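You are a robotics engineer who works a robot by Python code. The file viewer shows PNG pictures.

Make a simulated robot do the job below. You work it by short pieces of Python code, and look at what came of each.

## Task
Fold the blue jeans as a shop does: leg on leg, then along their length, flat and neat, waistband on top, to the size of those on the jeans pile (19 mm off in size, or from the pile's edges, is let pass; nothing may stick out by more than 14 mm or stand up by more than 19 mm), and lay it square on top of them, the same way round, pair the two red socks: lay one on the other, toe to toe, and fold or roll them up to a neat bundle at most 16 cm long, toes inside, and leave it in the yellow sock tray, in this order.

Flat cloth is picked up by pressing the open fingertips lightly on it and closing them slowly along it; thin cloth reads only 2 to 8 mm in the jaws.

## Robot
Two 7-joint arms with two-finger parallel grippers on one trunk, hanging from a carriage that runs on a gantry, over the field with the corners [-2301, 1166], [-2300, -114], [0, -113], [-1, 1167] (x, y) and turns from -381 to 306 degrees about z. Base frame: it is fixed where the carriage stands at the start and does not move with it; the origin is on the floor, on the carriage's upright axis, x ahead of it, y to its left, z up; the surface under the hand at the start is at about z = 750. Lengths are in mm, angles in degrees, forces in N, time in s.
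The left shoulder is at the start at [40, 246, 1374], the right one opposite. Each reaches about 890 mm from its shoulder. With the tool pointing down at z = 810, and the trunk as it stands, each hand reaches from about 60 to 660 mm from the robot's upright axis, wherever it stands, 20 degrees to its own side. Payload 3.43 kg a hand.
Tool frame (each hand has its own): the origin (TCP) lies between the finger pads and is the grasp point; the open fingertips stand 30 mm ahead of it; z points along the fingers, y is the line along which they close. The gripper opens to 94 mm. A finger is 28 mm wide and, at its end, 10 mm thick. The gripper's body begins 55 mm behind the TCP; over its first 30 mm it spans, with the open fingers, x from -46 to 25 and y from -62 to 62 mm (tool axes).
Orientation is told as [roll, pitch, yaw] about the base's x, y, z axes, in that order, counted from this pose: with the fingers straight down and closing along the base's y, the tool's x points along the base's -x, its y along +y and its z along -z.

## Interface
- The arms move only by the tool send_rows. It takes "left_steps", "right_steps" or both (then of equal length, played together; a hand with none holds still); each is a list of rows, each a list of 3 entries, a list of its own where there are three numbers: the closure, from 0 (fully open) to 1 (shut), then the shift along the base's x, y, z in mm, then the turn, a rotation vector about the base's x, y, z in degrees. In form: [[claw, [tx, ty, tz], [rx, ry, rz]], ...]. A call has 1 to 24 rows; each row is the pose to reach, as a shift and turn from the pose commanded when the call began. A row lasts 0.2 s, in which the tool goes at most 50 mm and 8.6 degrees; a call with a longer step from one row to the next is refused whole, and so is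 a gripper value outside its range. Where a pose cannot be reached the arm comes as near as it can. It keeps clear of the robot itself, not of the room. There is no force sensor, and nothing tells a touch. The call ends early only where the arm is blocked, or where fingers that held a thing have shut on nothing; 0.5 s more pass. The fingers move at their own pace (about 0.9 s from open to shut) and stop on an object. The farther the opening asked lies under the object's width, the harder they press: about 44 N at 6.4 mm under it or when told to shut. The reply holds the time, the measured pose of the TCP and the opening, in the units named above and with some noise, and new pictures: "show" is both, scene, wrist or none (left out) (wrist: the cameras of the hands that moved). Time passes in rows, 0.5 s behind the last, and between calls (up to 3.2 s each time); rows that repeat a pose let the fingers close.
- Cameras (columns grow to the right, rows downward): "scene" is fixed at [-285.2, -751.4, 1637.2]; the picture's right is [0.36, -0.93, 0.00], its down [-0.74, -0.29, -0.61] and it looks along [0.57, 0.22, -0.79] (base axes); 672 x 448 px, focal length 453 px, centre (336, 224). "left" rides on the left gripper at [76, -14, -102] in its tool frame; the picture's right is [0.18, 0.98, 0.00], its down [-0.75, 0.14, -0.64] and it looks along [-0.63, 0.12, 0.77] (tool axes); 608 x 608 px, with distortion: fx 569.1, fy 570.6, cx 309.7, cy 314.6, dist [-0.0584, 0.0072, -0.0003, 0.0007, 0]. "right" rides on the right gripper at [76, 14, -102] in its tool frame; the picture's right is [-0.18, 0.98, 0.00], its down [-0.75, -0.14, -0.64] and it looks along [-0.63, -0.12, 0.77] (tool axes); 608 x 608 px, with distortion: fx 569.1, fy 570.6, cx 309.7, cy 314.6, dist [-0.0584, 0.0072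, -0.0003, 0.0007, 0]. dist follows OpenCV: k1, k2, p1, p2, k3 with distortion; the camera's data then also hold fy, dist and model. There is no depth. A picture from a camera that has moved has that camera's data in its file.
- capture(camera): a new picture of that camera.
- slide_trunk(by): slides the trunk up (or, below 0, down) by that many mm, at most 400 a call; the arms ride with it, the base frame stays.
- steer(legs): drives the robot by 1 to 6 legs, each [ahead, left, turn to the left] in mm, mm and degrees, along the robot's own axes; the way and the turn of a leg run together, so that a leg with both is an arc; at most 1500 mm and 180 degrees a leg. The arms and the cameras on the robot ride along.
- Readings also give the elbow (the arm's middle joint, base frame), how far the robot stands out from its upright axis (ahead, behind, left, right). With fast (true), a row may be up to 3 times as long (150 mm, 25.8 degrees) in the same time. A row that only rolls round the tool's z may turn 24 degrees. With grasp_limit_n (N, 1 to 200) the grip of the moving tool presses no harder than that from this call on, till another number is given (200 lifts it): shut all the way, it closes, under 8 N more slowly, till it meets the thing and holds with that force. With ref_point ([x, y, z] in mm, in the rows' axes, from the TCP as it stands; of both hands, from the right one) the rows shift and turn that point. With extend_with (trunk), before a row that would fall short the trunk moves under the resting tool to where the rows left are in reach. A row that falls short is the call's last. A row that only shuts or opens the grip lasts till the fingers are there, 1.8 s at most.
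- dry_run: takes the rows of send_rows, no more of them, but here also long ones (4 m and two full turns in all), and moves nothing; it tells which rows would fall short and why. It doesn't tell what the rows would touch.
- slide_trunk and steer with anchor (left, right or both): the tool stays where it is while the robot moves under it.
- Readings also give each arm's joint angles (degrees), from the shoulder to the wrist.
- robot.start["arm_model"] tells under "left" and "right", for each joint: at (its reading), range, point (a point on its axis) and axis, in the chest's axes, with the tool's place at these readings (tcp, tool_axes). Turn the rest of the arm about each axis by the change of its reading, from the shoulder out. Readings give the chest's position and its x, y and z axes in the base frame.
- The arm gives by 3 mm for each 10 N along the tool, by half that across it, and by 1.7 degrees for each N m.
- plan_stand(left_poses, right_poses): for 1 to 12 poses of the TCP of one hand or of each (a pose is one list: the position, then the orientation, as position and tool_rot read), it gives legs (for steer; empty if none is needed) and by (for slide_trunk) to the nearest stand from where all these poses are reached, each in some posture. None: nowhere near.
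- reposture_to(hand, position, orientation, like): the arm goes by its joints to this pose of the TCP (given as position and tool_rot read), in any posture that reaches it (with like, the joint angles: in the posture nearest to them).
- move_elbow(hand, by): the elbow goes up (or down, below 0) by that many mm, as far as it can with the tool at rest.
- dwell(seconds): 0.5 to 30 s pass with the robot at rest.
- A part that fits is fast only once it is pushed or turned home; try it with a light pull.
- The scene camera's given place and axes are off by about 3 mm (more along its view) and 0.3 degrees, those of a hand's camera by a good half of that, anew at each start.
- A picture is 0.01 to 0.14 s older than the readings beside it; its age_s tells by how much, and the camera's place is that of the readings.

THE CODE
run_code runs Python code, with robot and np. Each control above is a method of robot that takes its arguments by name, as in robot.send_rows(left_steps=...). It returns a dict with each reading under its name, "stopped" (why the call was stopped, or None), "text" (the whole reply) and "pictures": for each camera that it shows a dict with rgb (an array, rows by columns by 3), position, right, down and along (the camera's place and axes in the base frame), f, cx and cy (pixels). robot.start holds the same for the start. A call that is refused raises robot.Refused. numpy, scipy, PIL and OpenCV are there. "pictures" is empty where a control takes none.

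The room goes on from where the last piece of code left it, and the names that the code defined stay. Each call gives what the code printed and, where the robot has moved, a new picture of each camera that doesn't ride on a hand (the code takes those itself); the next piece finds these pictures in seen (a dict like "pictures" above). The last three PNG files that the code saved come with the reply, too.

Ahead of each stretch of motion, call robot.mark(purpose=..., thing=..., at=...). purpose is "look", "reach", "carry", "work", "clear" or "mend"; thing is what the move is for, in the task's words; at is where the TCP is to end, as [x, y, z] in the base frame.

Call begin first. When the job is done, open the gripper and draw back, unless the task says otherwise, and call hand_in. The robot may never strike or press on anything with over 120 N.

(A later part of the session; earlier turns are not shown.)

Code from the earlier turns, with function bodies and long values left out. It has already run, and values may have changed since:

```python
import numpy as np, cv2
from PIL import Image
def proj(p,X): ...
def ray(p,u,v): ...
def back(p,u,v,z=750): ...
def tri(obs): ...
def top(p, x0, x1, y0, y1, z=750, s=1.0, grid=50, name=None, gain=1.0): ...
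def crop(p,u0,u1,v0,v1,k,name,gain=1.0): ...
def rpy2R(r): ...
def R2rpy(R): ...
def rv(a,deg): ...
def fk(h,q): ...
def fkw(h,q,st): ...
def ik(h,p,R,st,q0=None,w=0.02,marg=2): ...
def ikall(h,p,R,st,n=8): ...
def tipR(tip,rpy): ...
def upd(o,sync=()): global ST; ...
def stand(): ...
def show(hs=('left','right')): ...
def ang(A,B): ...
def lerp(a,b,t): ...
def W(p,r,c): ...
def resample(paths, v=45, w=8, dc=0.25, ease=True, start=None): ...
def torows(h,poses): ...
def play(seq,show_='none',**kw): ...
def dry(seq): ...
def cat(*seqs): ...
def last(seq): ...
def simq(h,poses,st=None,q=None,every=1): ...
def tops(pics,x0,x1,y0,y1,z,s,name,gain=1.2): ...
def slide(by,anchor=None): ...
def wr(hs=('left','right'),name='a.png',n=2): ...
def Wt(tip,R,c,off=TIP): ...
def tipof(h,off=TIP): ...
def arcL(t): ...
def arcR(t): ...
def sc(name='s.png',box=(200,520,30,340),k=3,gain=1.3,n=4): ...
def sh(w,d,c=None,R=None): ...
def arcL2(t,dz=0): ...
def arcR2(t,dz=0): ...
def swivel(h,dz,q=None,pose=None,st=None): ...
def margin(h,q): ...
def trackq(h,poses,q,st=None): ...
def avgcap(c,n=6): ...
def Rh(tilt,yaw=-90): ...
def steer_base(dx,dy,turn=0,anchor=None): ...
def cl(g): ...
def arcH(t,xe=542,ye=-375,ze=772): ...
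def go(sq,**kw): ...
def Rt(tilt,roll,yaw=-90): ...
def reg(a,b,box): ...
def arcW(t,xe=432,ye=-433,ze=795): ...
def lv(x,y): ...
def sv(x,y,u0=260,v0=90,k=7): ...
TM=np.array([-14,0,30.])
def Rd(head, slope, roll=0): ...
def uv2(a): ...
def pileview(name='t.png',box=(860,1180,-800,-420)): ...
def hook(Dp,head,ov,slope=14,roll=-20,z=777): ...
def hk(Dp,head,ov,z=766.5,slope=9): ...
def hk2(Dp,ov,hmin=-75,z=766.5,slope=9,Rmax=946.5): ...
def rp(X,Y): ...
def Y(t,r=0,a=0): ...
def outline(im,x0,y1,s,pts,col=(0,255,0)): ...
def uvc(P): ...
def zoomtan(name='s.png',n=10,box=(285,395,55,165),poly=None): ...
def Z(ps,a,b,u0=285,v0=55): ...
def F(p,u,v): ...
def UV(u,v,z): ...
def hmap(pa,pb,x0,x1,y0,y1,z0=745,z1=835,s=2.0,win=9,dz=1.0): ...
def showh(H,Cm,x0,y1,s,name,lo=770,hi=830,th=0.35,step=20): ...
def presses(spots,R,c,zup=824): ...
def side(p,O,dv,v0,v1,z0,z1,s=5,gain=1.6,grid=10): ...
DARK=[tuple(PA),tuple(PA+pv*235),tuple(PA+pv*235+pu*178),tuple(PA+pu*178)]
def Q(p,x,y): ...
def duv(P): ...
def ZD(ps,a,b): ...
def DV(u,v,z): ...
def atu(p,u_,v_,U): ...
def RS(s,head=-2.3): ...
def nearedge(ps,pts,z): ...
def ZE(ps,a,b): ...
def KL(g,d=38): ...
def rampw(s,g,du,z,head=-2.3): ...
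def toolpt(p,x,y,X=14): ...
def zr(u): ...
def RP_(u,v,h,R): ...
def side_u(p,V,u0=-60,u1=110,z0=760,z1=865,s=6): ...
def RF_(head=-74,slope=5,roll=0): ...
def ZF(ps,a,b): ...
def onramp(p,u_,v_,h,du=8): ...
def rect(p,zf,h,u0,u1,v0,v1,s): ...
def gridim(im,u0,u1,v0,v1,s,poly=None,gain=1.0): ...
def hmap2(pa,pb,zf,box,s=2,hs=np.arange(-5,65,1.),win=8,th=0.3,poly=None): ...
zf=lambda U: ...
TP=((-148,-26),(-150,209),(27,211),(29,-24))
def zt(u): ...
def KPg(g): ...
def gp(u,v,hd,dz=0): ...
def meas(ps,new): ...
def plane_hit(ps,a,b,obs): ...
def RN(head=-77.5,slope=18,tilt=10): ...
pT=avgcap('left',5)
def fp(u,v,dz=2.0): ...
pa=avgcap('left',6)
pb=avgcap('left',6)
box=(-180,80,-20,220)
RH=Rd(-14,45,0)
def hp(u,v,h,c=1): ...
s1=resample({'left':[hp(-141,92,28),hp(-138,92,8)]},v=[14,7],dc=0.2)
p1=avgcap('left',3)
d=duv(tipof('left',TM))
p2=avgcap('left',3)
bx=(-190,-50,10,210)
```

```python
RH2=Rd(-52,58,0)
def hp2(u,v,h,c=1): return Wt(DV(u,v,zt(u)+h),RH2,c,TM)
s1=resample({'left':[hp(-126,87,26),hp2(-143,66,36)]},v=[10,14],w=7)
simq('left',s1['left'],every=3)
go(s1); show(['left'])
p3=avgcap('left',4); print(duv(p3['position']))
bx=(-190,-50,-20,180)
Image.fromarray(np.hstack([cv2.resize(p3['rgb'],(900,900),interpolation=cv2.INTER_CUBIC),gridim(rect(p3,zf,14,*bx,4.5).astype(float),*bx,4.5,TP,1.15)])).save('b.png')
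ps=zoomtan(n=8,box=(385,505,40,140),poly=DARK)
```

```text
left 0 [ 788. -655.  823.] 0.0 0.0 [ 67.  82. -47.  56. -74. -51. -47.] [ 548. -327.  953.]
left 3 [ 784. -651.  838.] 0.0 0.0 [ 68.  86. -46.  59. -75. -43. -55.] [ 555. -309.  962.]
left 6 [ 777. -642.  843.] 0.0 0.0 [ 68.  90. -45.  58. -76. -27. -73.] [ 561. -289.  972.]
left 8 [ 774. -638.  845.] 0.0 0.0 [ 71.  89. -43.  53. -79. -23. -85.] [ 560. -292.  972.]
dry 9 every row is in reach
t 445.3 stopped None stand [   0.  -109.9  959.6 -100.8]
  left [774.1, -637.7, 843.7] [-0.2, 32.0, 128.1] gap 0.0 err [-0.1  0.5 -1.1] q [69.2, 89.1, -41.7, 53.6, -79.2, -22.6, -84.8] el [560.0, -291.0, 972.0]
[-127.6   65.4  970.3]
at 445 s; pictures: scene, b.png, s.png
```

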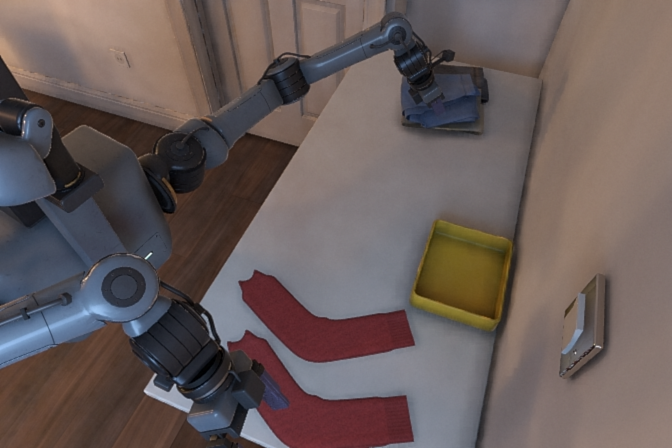

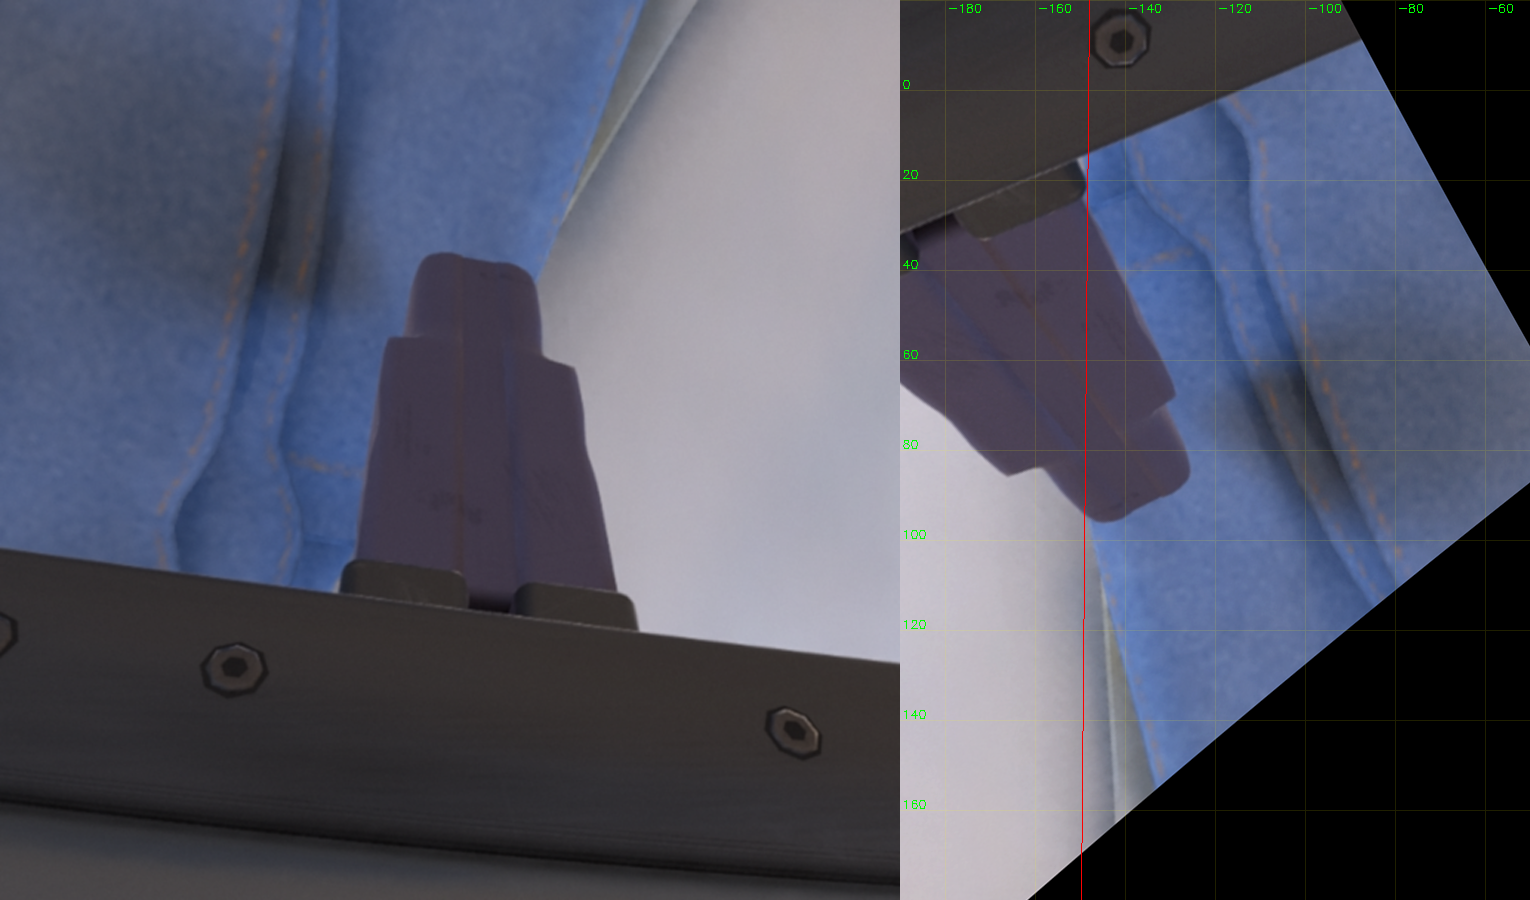

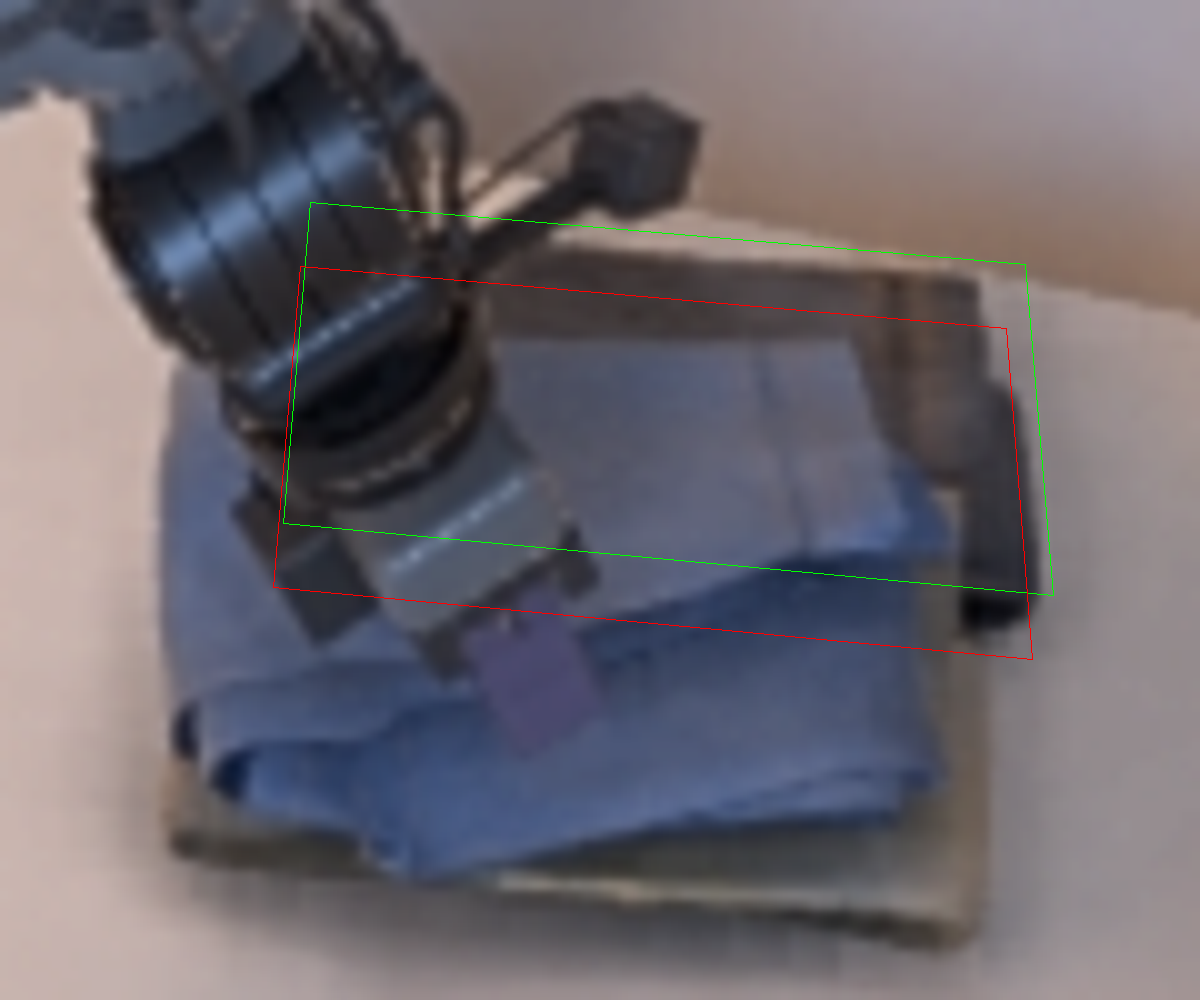

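```python
go(resample({'left':[hp2(-143,64,18),hp2(-143,64,6)]},v=[12,6]))
d=duv(tipof('left',TM)); print(d,d[2]-zt(d[0]))
go(resample({'left':[hp2(-138,53,6),hp2(-131,42,6.5)]},v=3.5)); d=duv(tipof('left',TM)); print(d,d[2]-zt(d[0]))
p4=avgcap('left',4)
Image.fromarray(np.hstack([cv2.resize(p4['rgb'],(900,900),interpolation=cv2.INTER_CUBIC),gridim(rect(p4,zf,14,*bx,4.5).astype(float),*bx,4.5,TP,1.15)])).save('b.png')
ps=zoomtan(n=8,box=(385,505,40,140),poly=DARK)
```

```text
dry 5 every row is in reach
[-141.8   63.7  782.8] 6.664999999999964
dry 9 every row is in reach
[-131.    42.8  784.9] 6.875
at 449 s; pictures: scene, b.png, s.png
```

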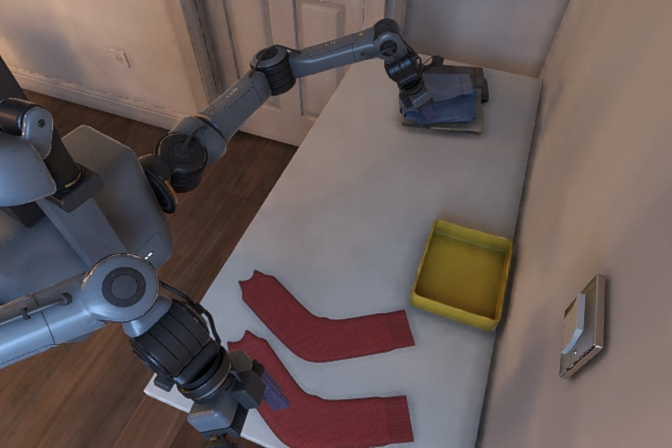

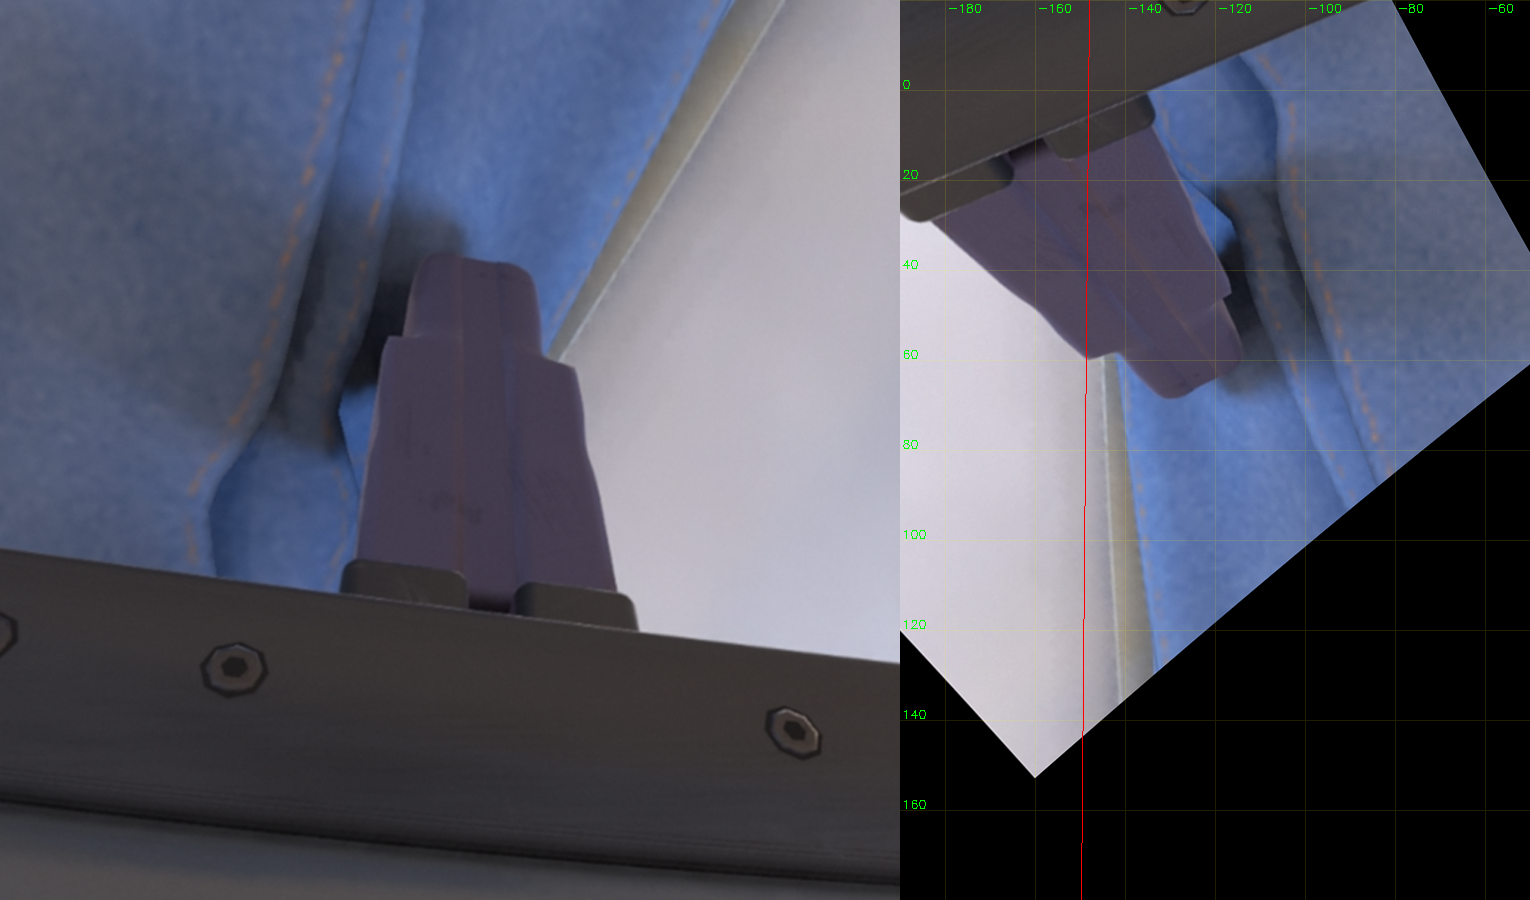

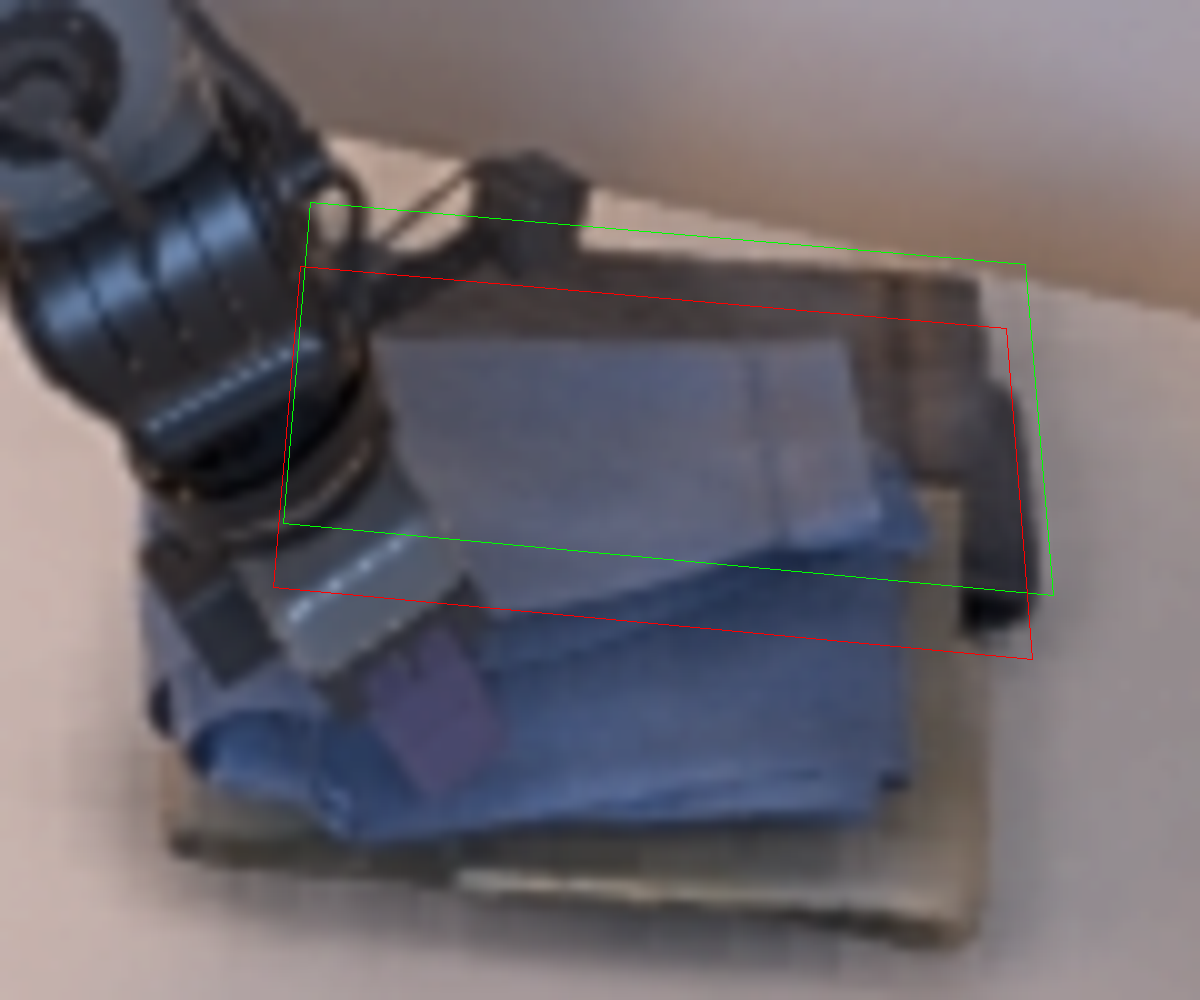

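```python
RH3=Rd(-36,42,0)
def hp3(u,v,h,c=1,R=None): return Wt(DV(u,v,zt(u)+h),RH3 if R is None else R,c,TM)
robot.mark(purpose='mend',thing='blue jeans waistband',at=[880,-700,850])
go(resample({'left':[hp2(-133,43,30),hp3(-140,70,85,0.3,Rd(-42,48,0))]},v=[10,22],w=7,dc=0.2)); show(['left'])
p5=avgcap('left',4)
bx=(-190,-50,-20,200)
Image.fromarray(np.hstack([cv2.resize(p5['rgb'],(990,990),interpolation=cv2.INTER_CUBIC),gridim(rect(p5,zf,14,*bx,4.5).astype(float),*bx,4.5,TP,1.15)])).save('b.png')
ps=zoomtan(n=8,box=(385,505,40,140),poly=DARK)
```

```text
dry 7 every row is in reach
t 450.4 stopped None stand [-1.000e-01 -1.102e+02  9.596e+02 -1.008e+02]
  left [773.4, -637.9, 893.0] [0.0, 41.6, 138.1] gap 66.3 err [ 0.1  0.3 -0.1] q [65.1, 94.0, -39.2, 66.3, -75.8, -28.6, -69.0] el [566.0, -266.0, 983.0]
at 450 s; pictures: scene, b.png, s.png
```

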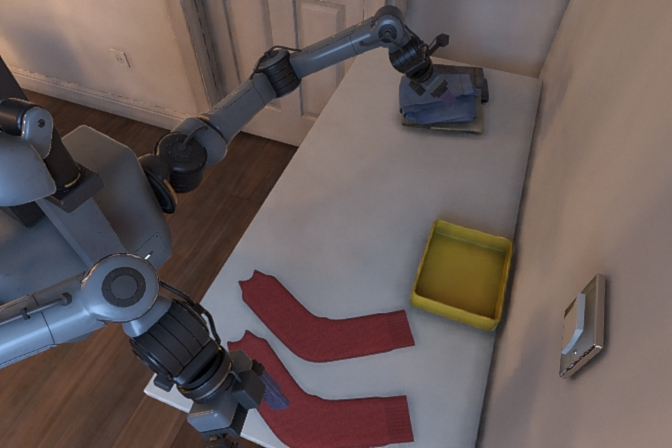

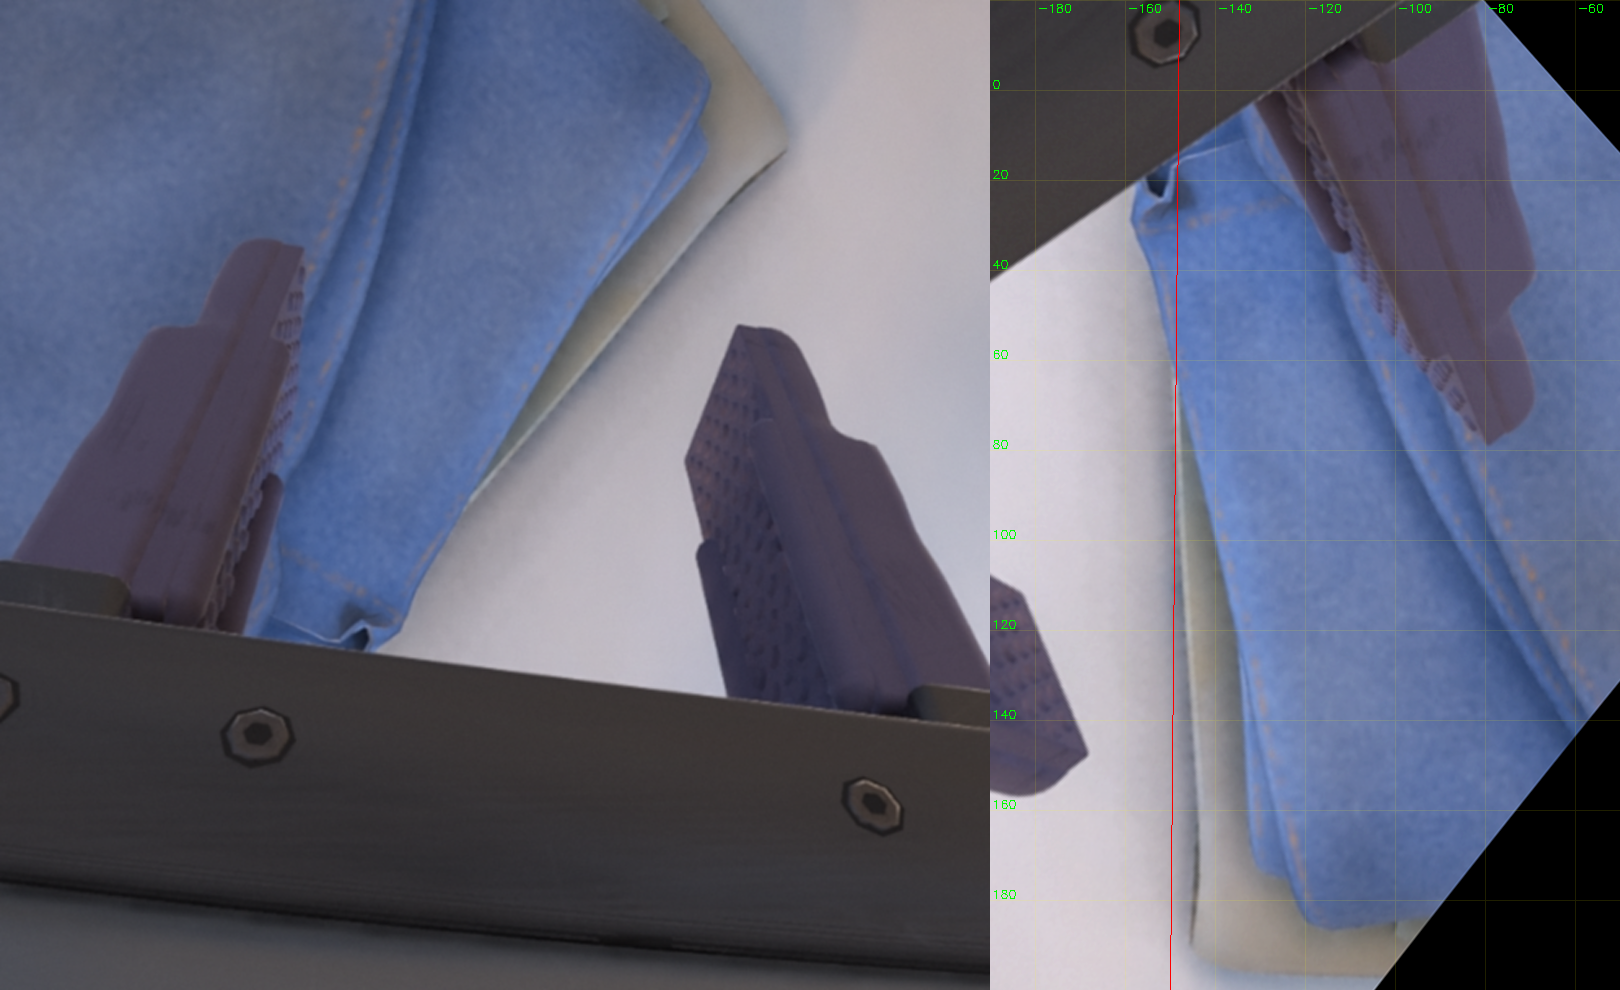

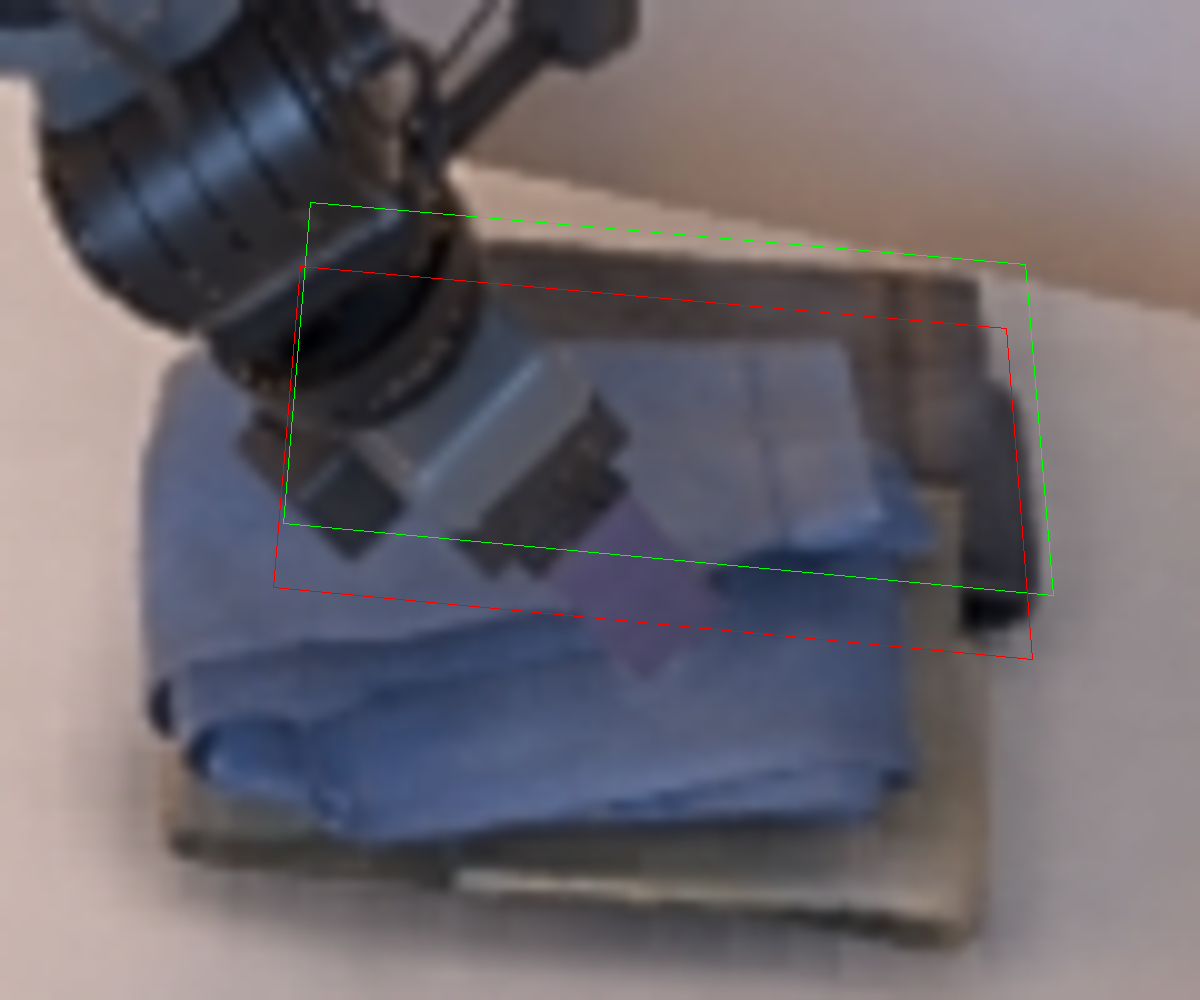

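```python
sq=resample({'left':[hp3(-48,140,62,1),hp3(-38,150,42),hp3(-38,150,14)]},v=[28,14,7],w=7,dc=0.2)
simq('left',sq['left'],every=3)
go(sq); d=duv(tipof('left',TM)); print(d,d[2]-zt(d[0])); show(['left'])
p6=avgcap('left',4); s6=zoomtan('a.png',n=8,box=(385,505,40,140),poly=DARK)
go(resample({'left':[hp3(-45,161,14)]},v=3)); d=duv(tipof('left',TM)); print(d,d[2]-zt(d[0]))
p7=avgcap('left',4); s7=zoomtan('s.png',n=8,box=(385,505,40,140),poly=DARK)
bx=(-140,60,80,230)
Image.fromarray(np.hstack([gridim(rect(p,zf,18,*bx,4.5).astype(float),*bx,4.5,TP,1.15) for p in (p6,p7)])).save('b.png')
```

```text
left 0 [ 786. -644.  892.] 0.0 0.0 [ 65.  93. -39.  63. -73. -30. -72.] [ 565. -273.  980.]
left 3 [ 859. -678.  886.] 0.0 0.0 [ 76.  81. -37.  38. -57. -40. -99.] [ 545. -334.  966.]
left 6 [ 887. -693.  862.] 0.0 0.0 [  82.   74.  -37.   22.  -44.  -39. -116.] [ 528. -367.  970.]
left 9 [ 887. -693.  842.] 0.0 0.0 [  78.   75.  -38.   23.  -44.  -36. -112.] [ 529. -366.  961.]
left 10 [ 887. -693.  839.] 0.0 0.0 [  77.   75.  -38.   23.  -44.  -35. -112.] [ 529. -365.  960.]
dry 11 every row is in reach
[-36.4 149.7 809.9] 15.32000000000005
t 452.9 stopped None stand [ 6.000e-01 -1.103e+02  9.590e+02 -1.008e+02]
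  left [888.4, -692.6, 840.4] [-0.4, 47.9, 143.8] gap 0.0 err [1.5 0.5 1.6] q [79.8, 74.4, -40.8, 21.9, -43.8, -34.9, -111.8] el [528.0, -367.0, 963.0]
dry 6 every row is in reach
[-45.  160.9 807.4] 14.325000000000045
at 458 s; pictures: scene, a.png, s.png, b.png
```

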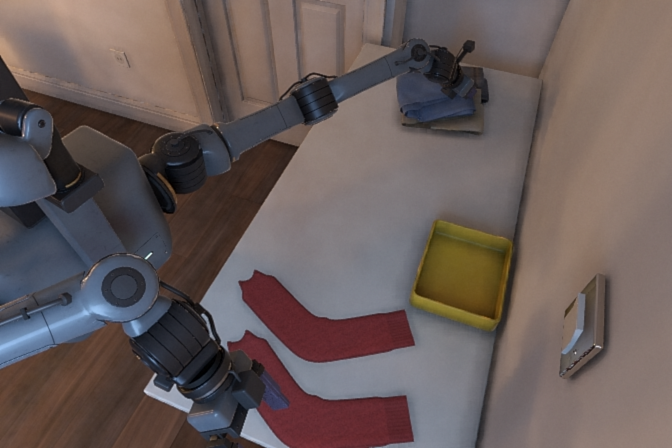

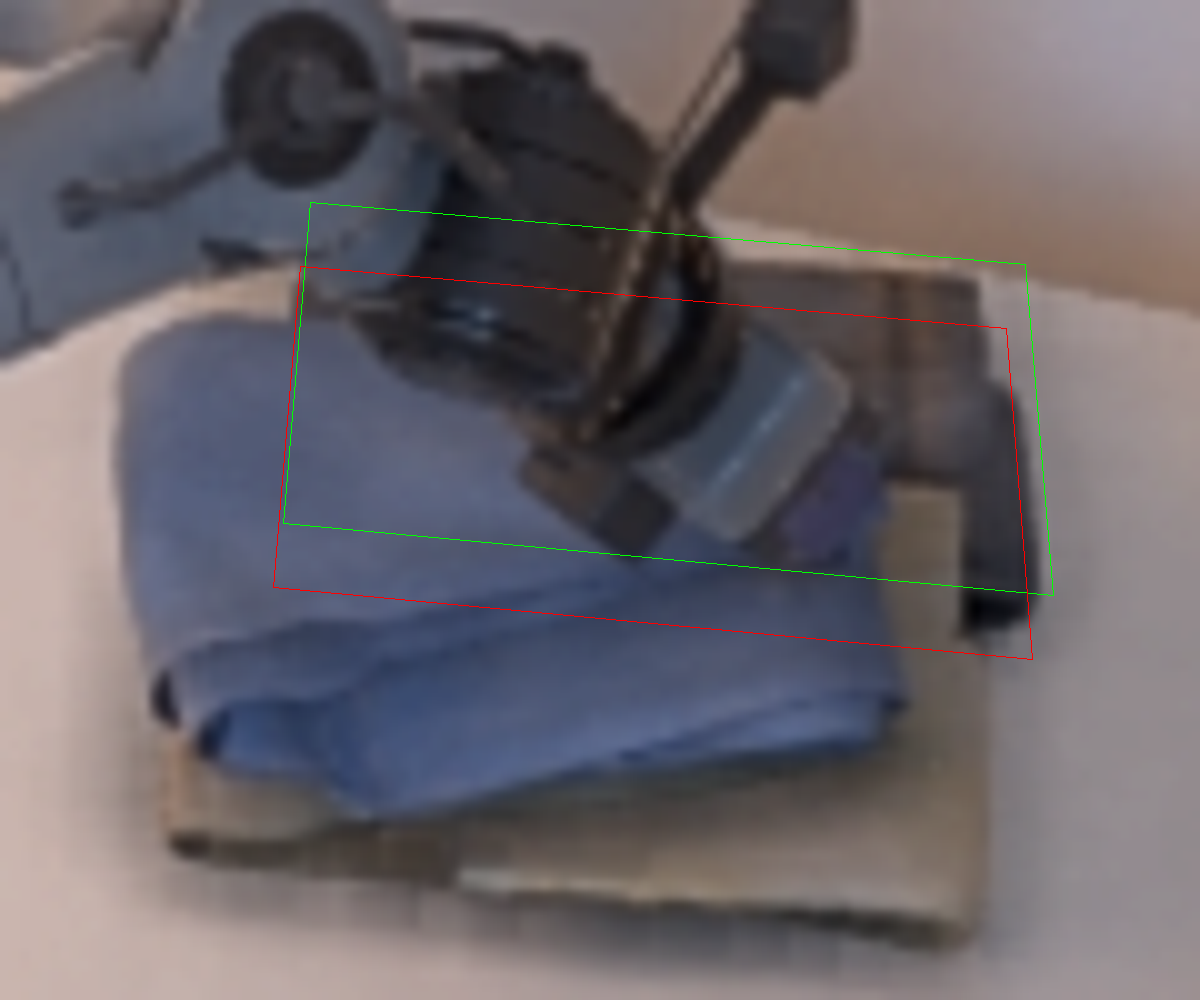

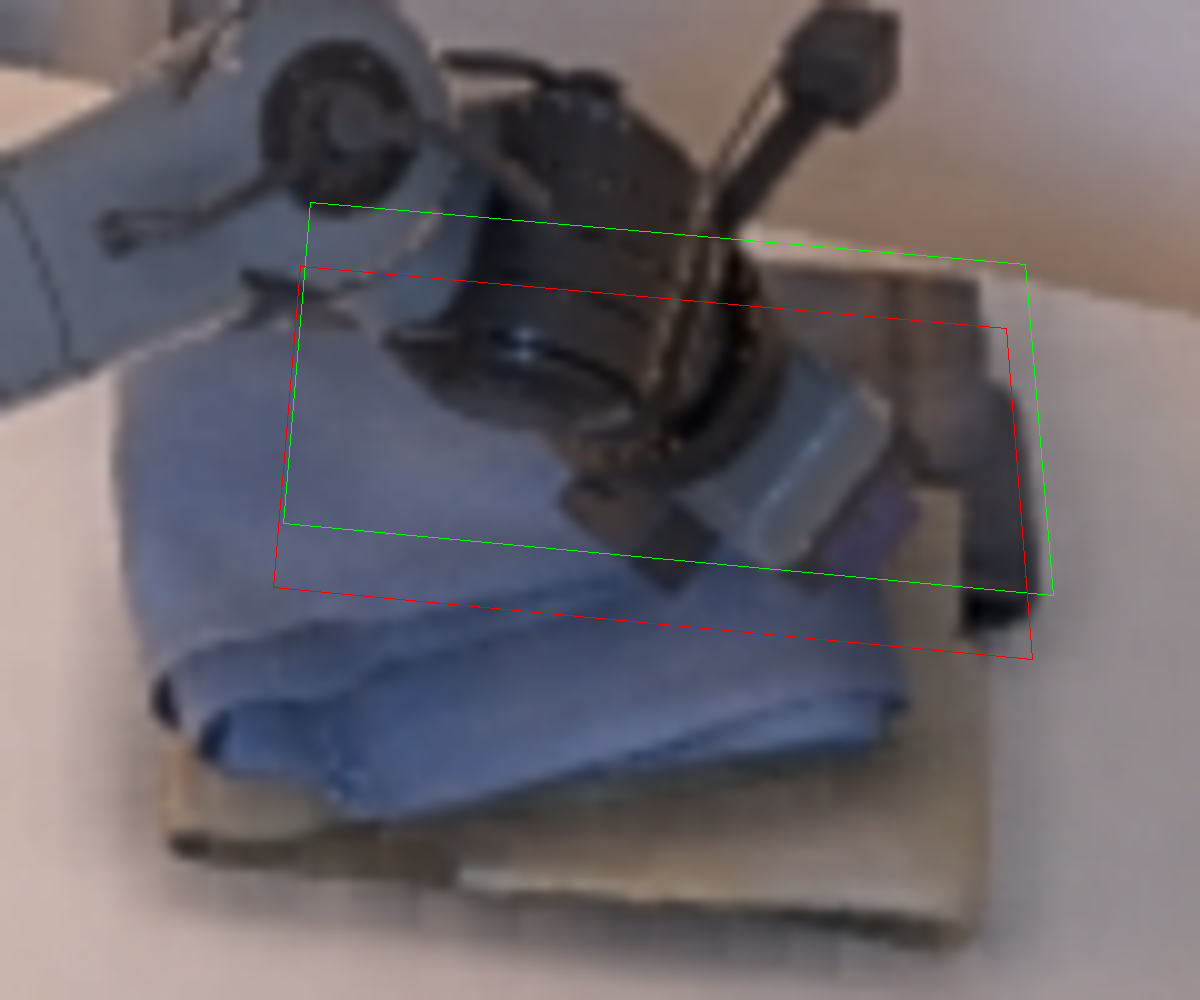

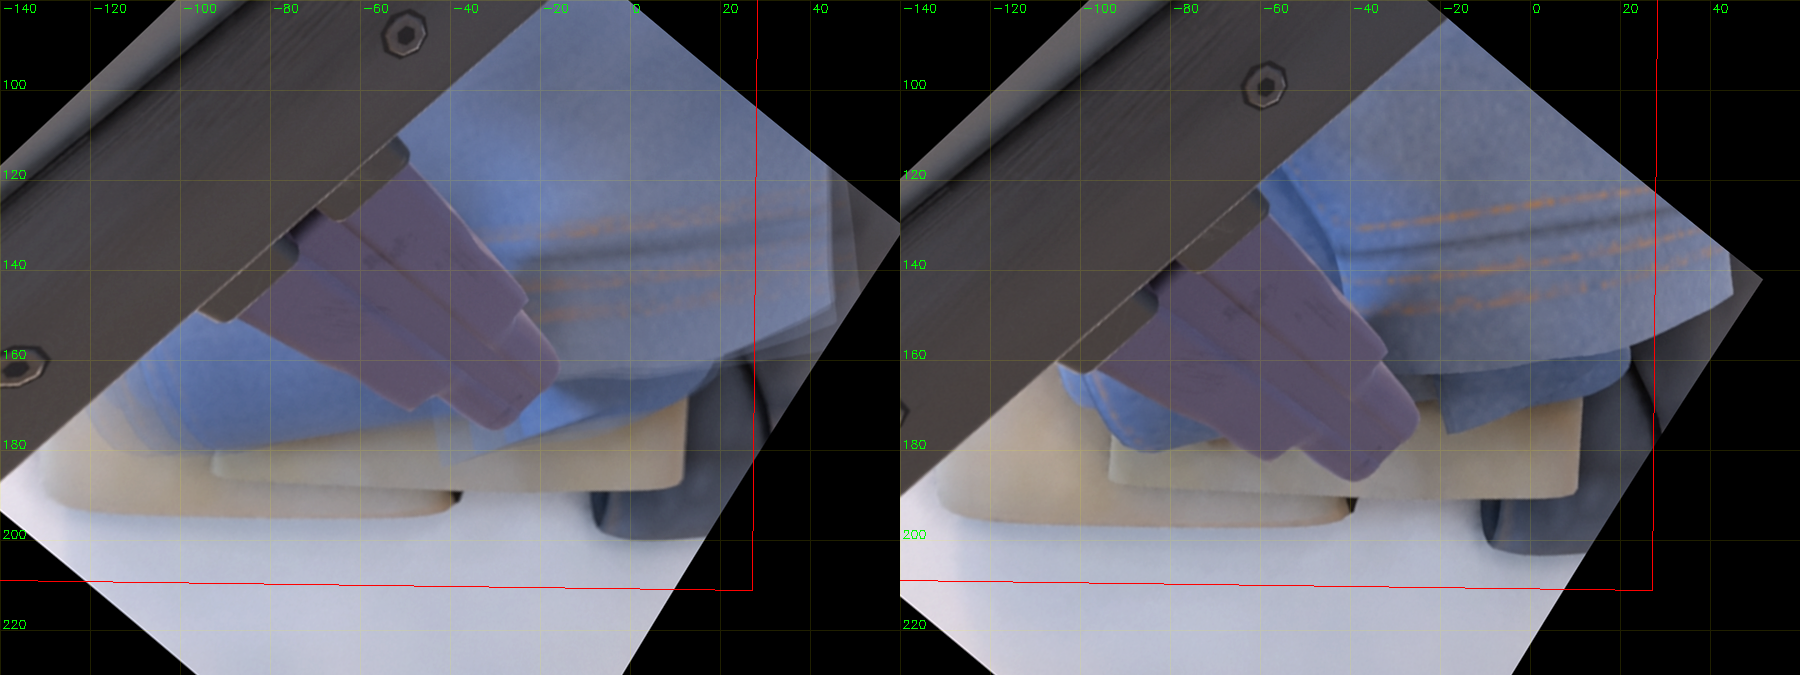

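```python
robot.mark(purpose='mend',thing='blue jeans',at=[805,-625,985])
sq=resample({'left':[hp3(-50,163,40,1),W((850,-690,925),Rd(-36,38,0),0)]},v=[12,30],w=7,dc=0.25)
go(sq); pa=avgcap('left',5)
go(resample({'left':[W((810,-625,985),Rd(-36,38,0),0)]},v=35)); pb=avgcap('left',5); show(['left'])
print(duv(pa['position']),duv(pb['position']))
box=(-190,110,-70,230)
Image.fromarray(np.hstack([gridim(rect(p,zf,14,*box,3.2).astype(float),*box,3.2,TP,1.1) for p in (pa,pb)])).save('b.png')
Image.fromarray(hmap2(pa,pb,zf,box,poly=TP,win=9,th=0.25)).save('c.png')
ps=zoomtan(n=8,box=(385,505,40,140),poly=DARK)
```

```text
dry 8 every row is in reach
dry 4 every row is in reach
t 461.2 stopped None stand [   0.  -110.1  958.9 -100.8]
  left [810.1, -624.3, 984.7] [-0.3, 51.7, 144.0] gap 93.9 err [ 0.1  0.7 -0.3] q [79.7, 90.6, -35.5, 61.8, -76.4, -45.6, -78.1] el [564.0, -278.0, 981.0]
[ -93.3   95.5 1047.6] [-118.    22.8 1107.4]
at 461 s; pictures: scene, b.png, c.png, s.png
```

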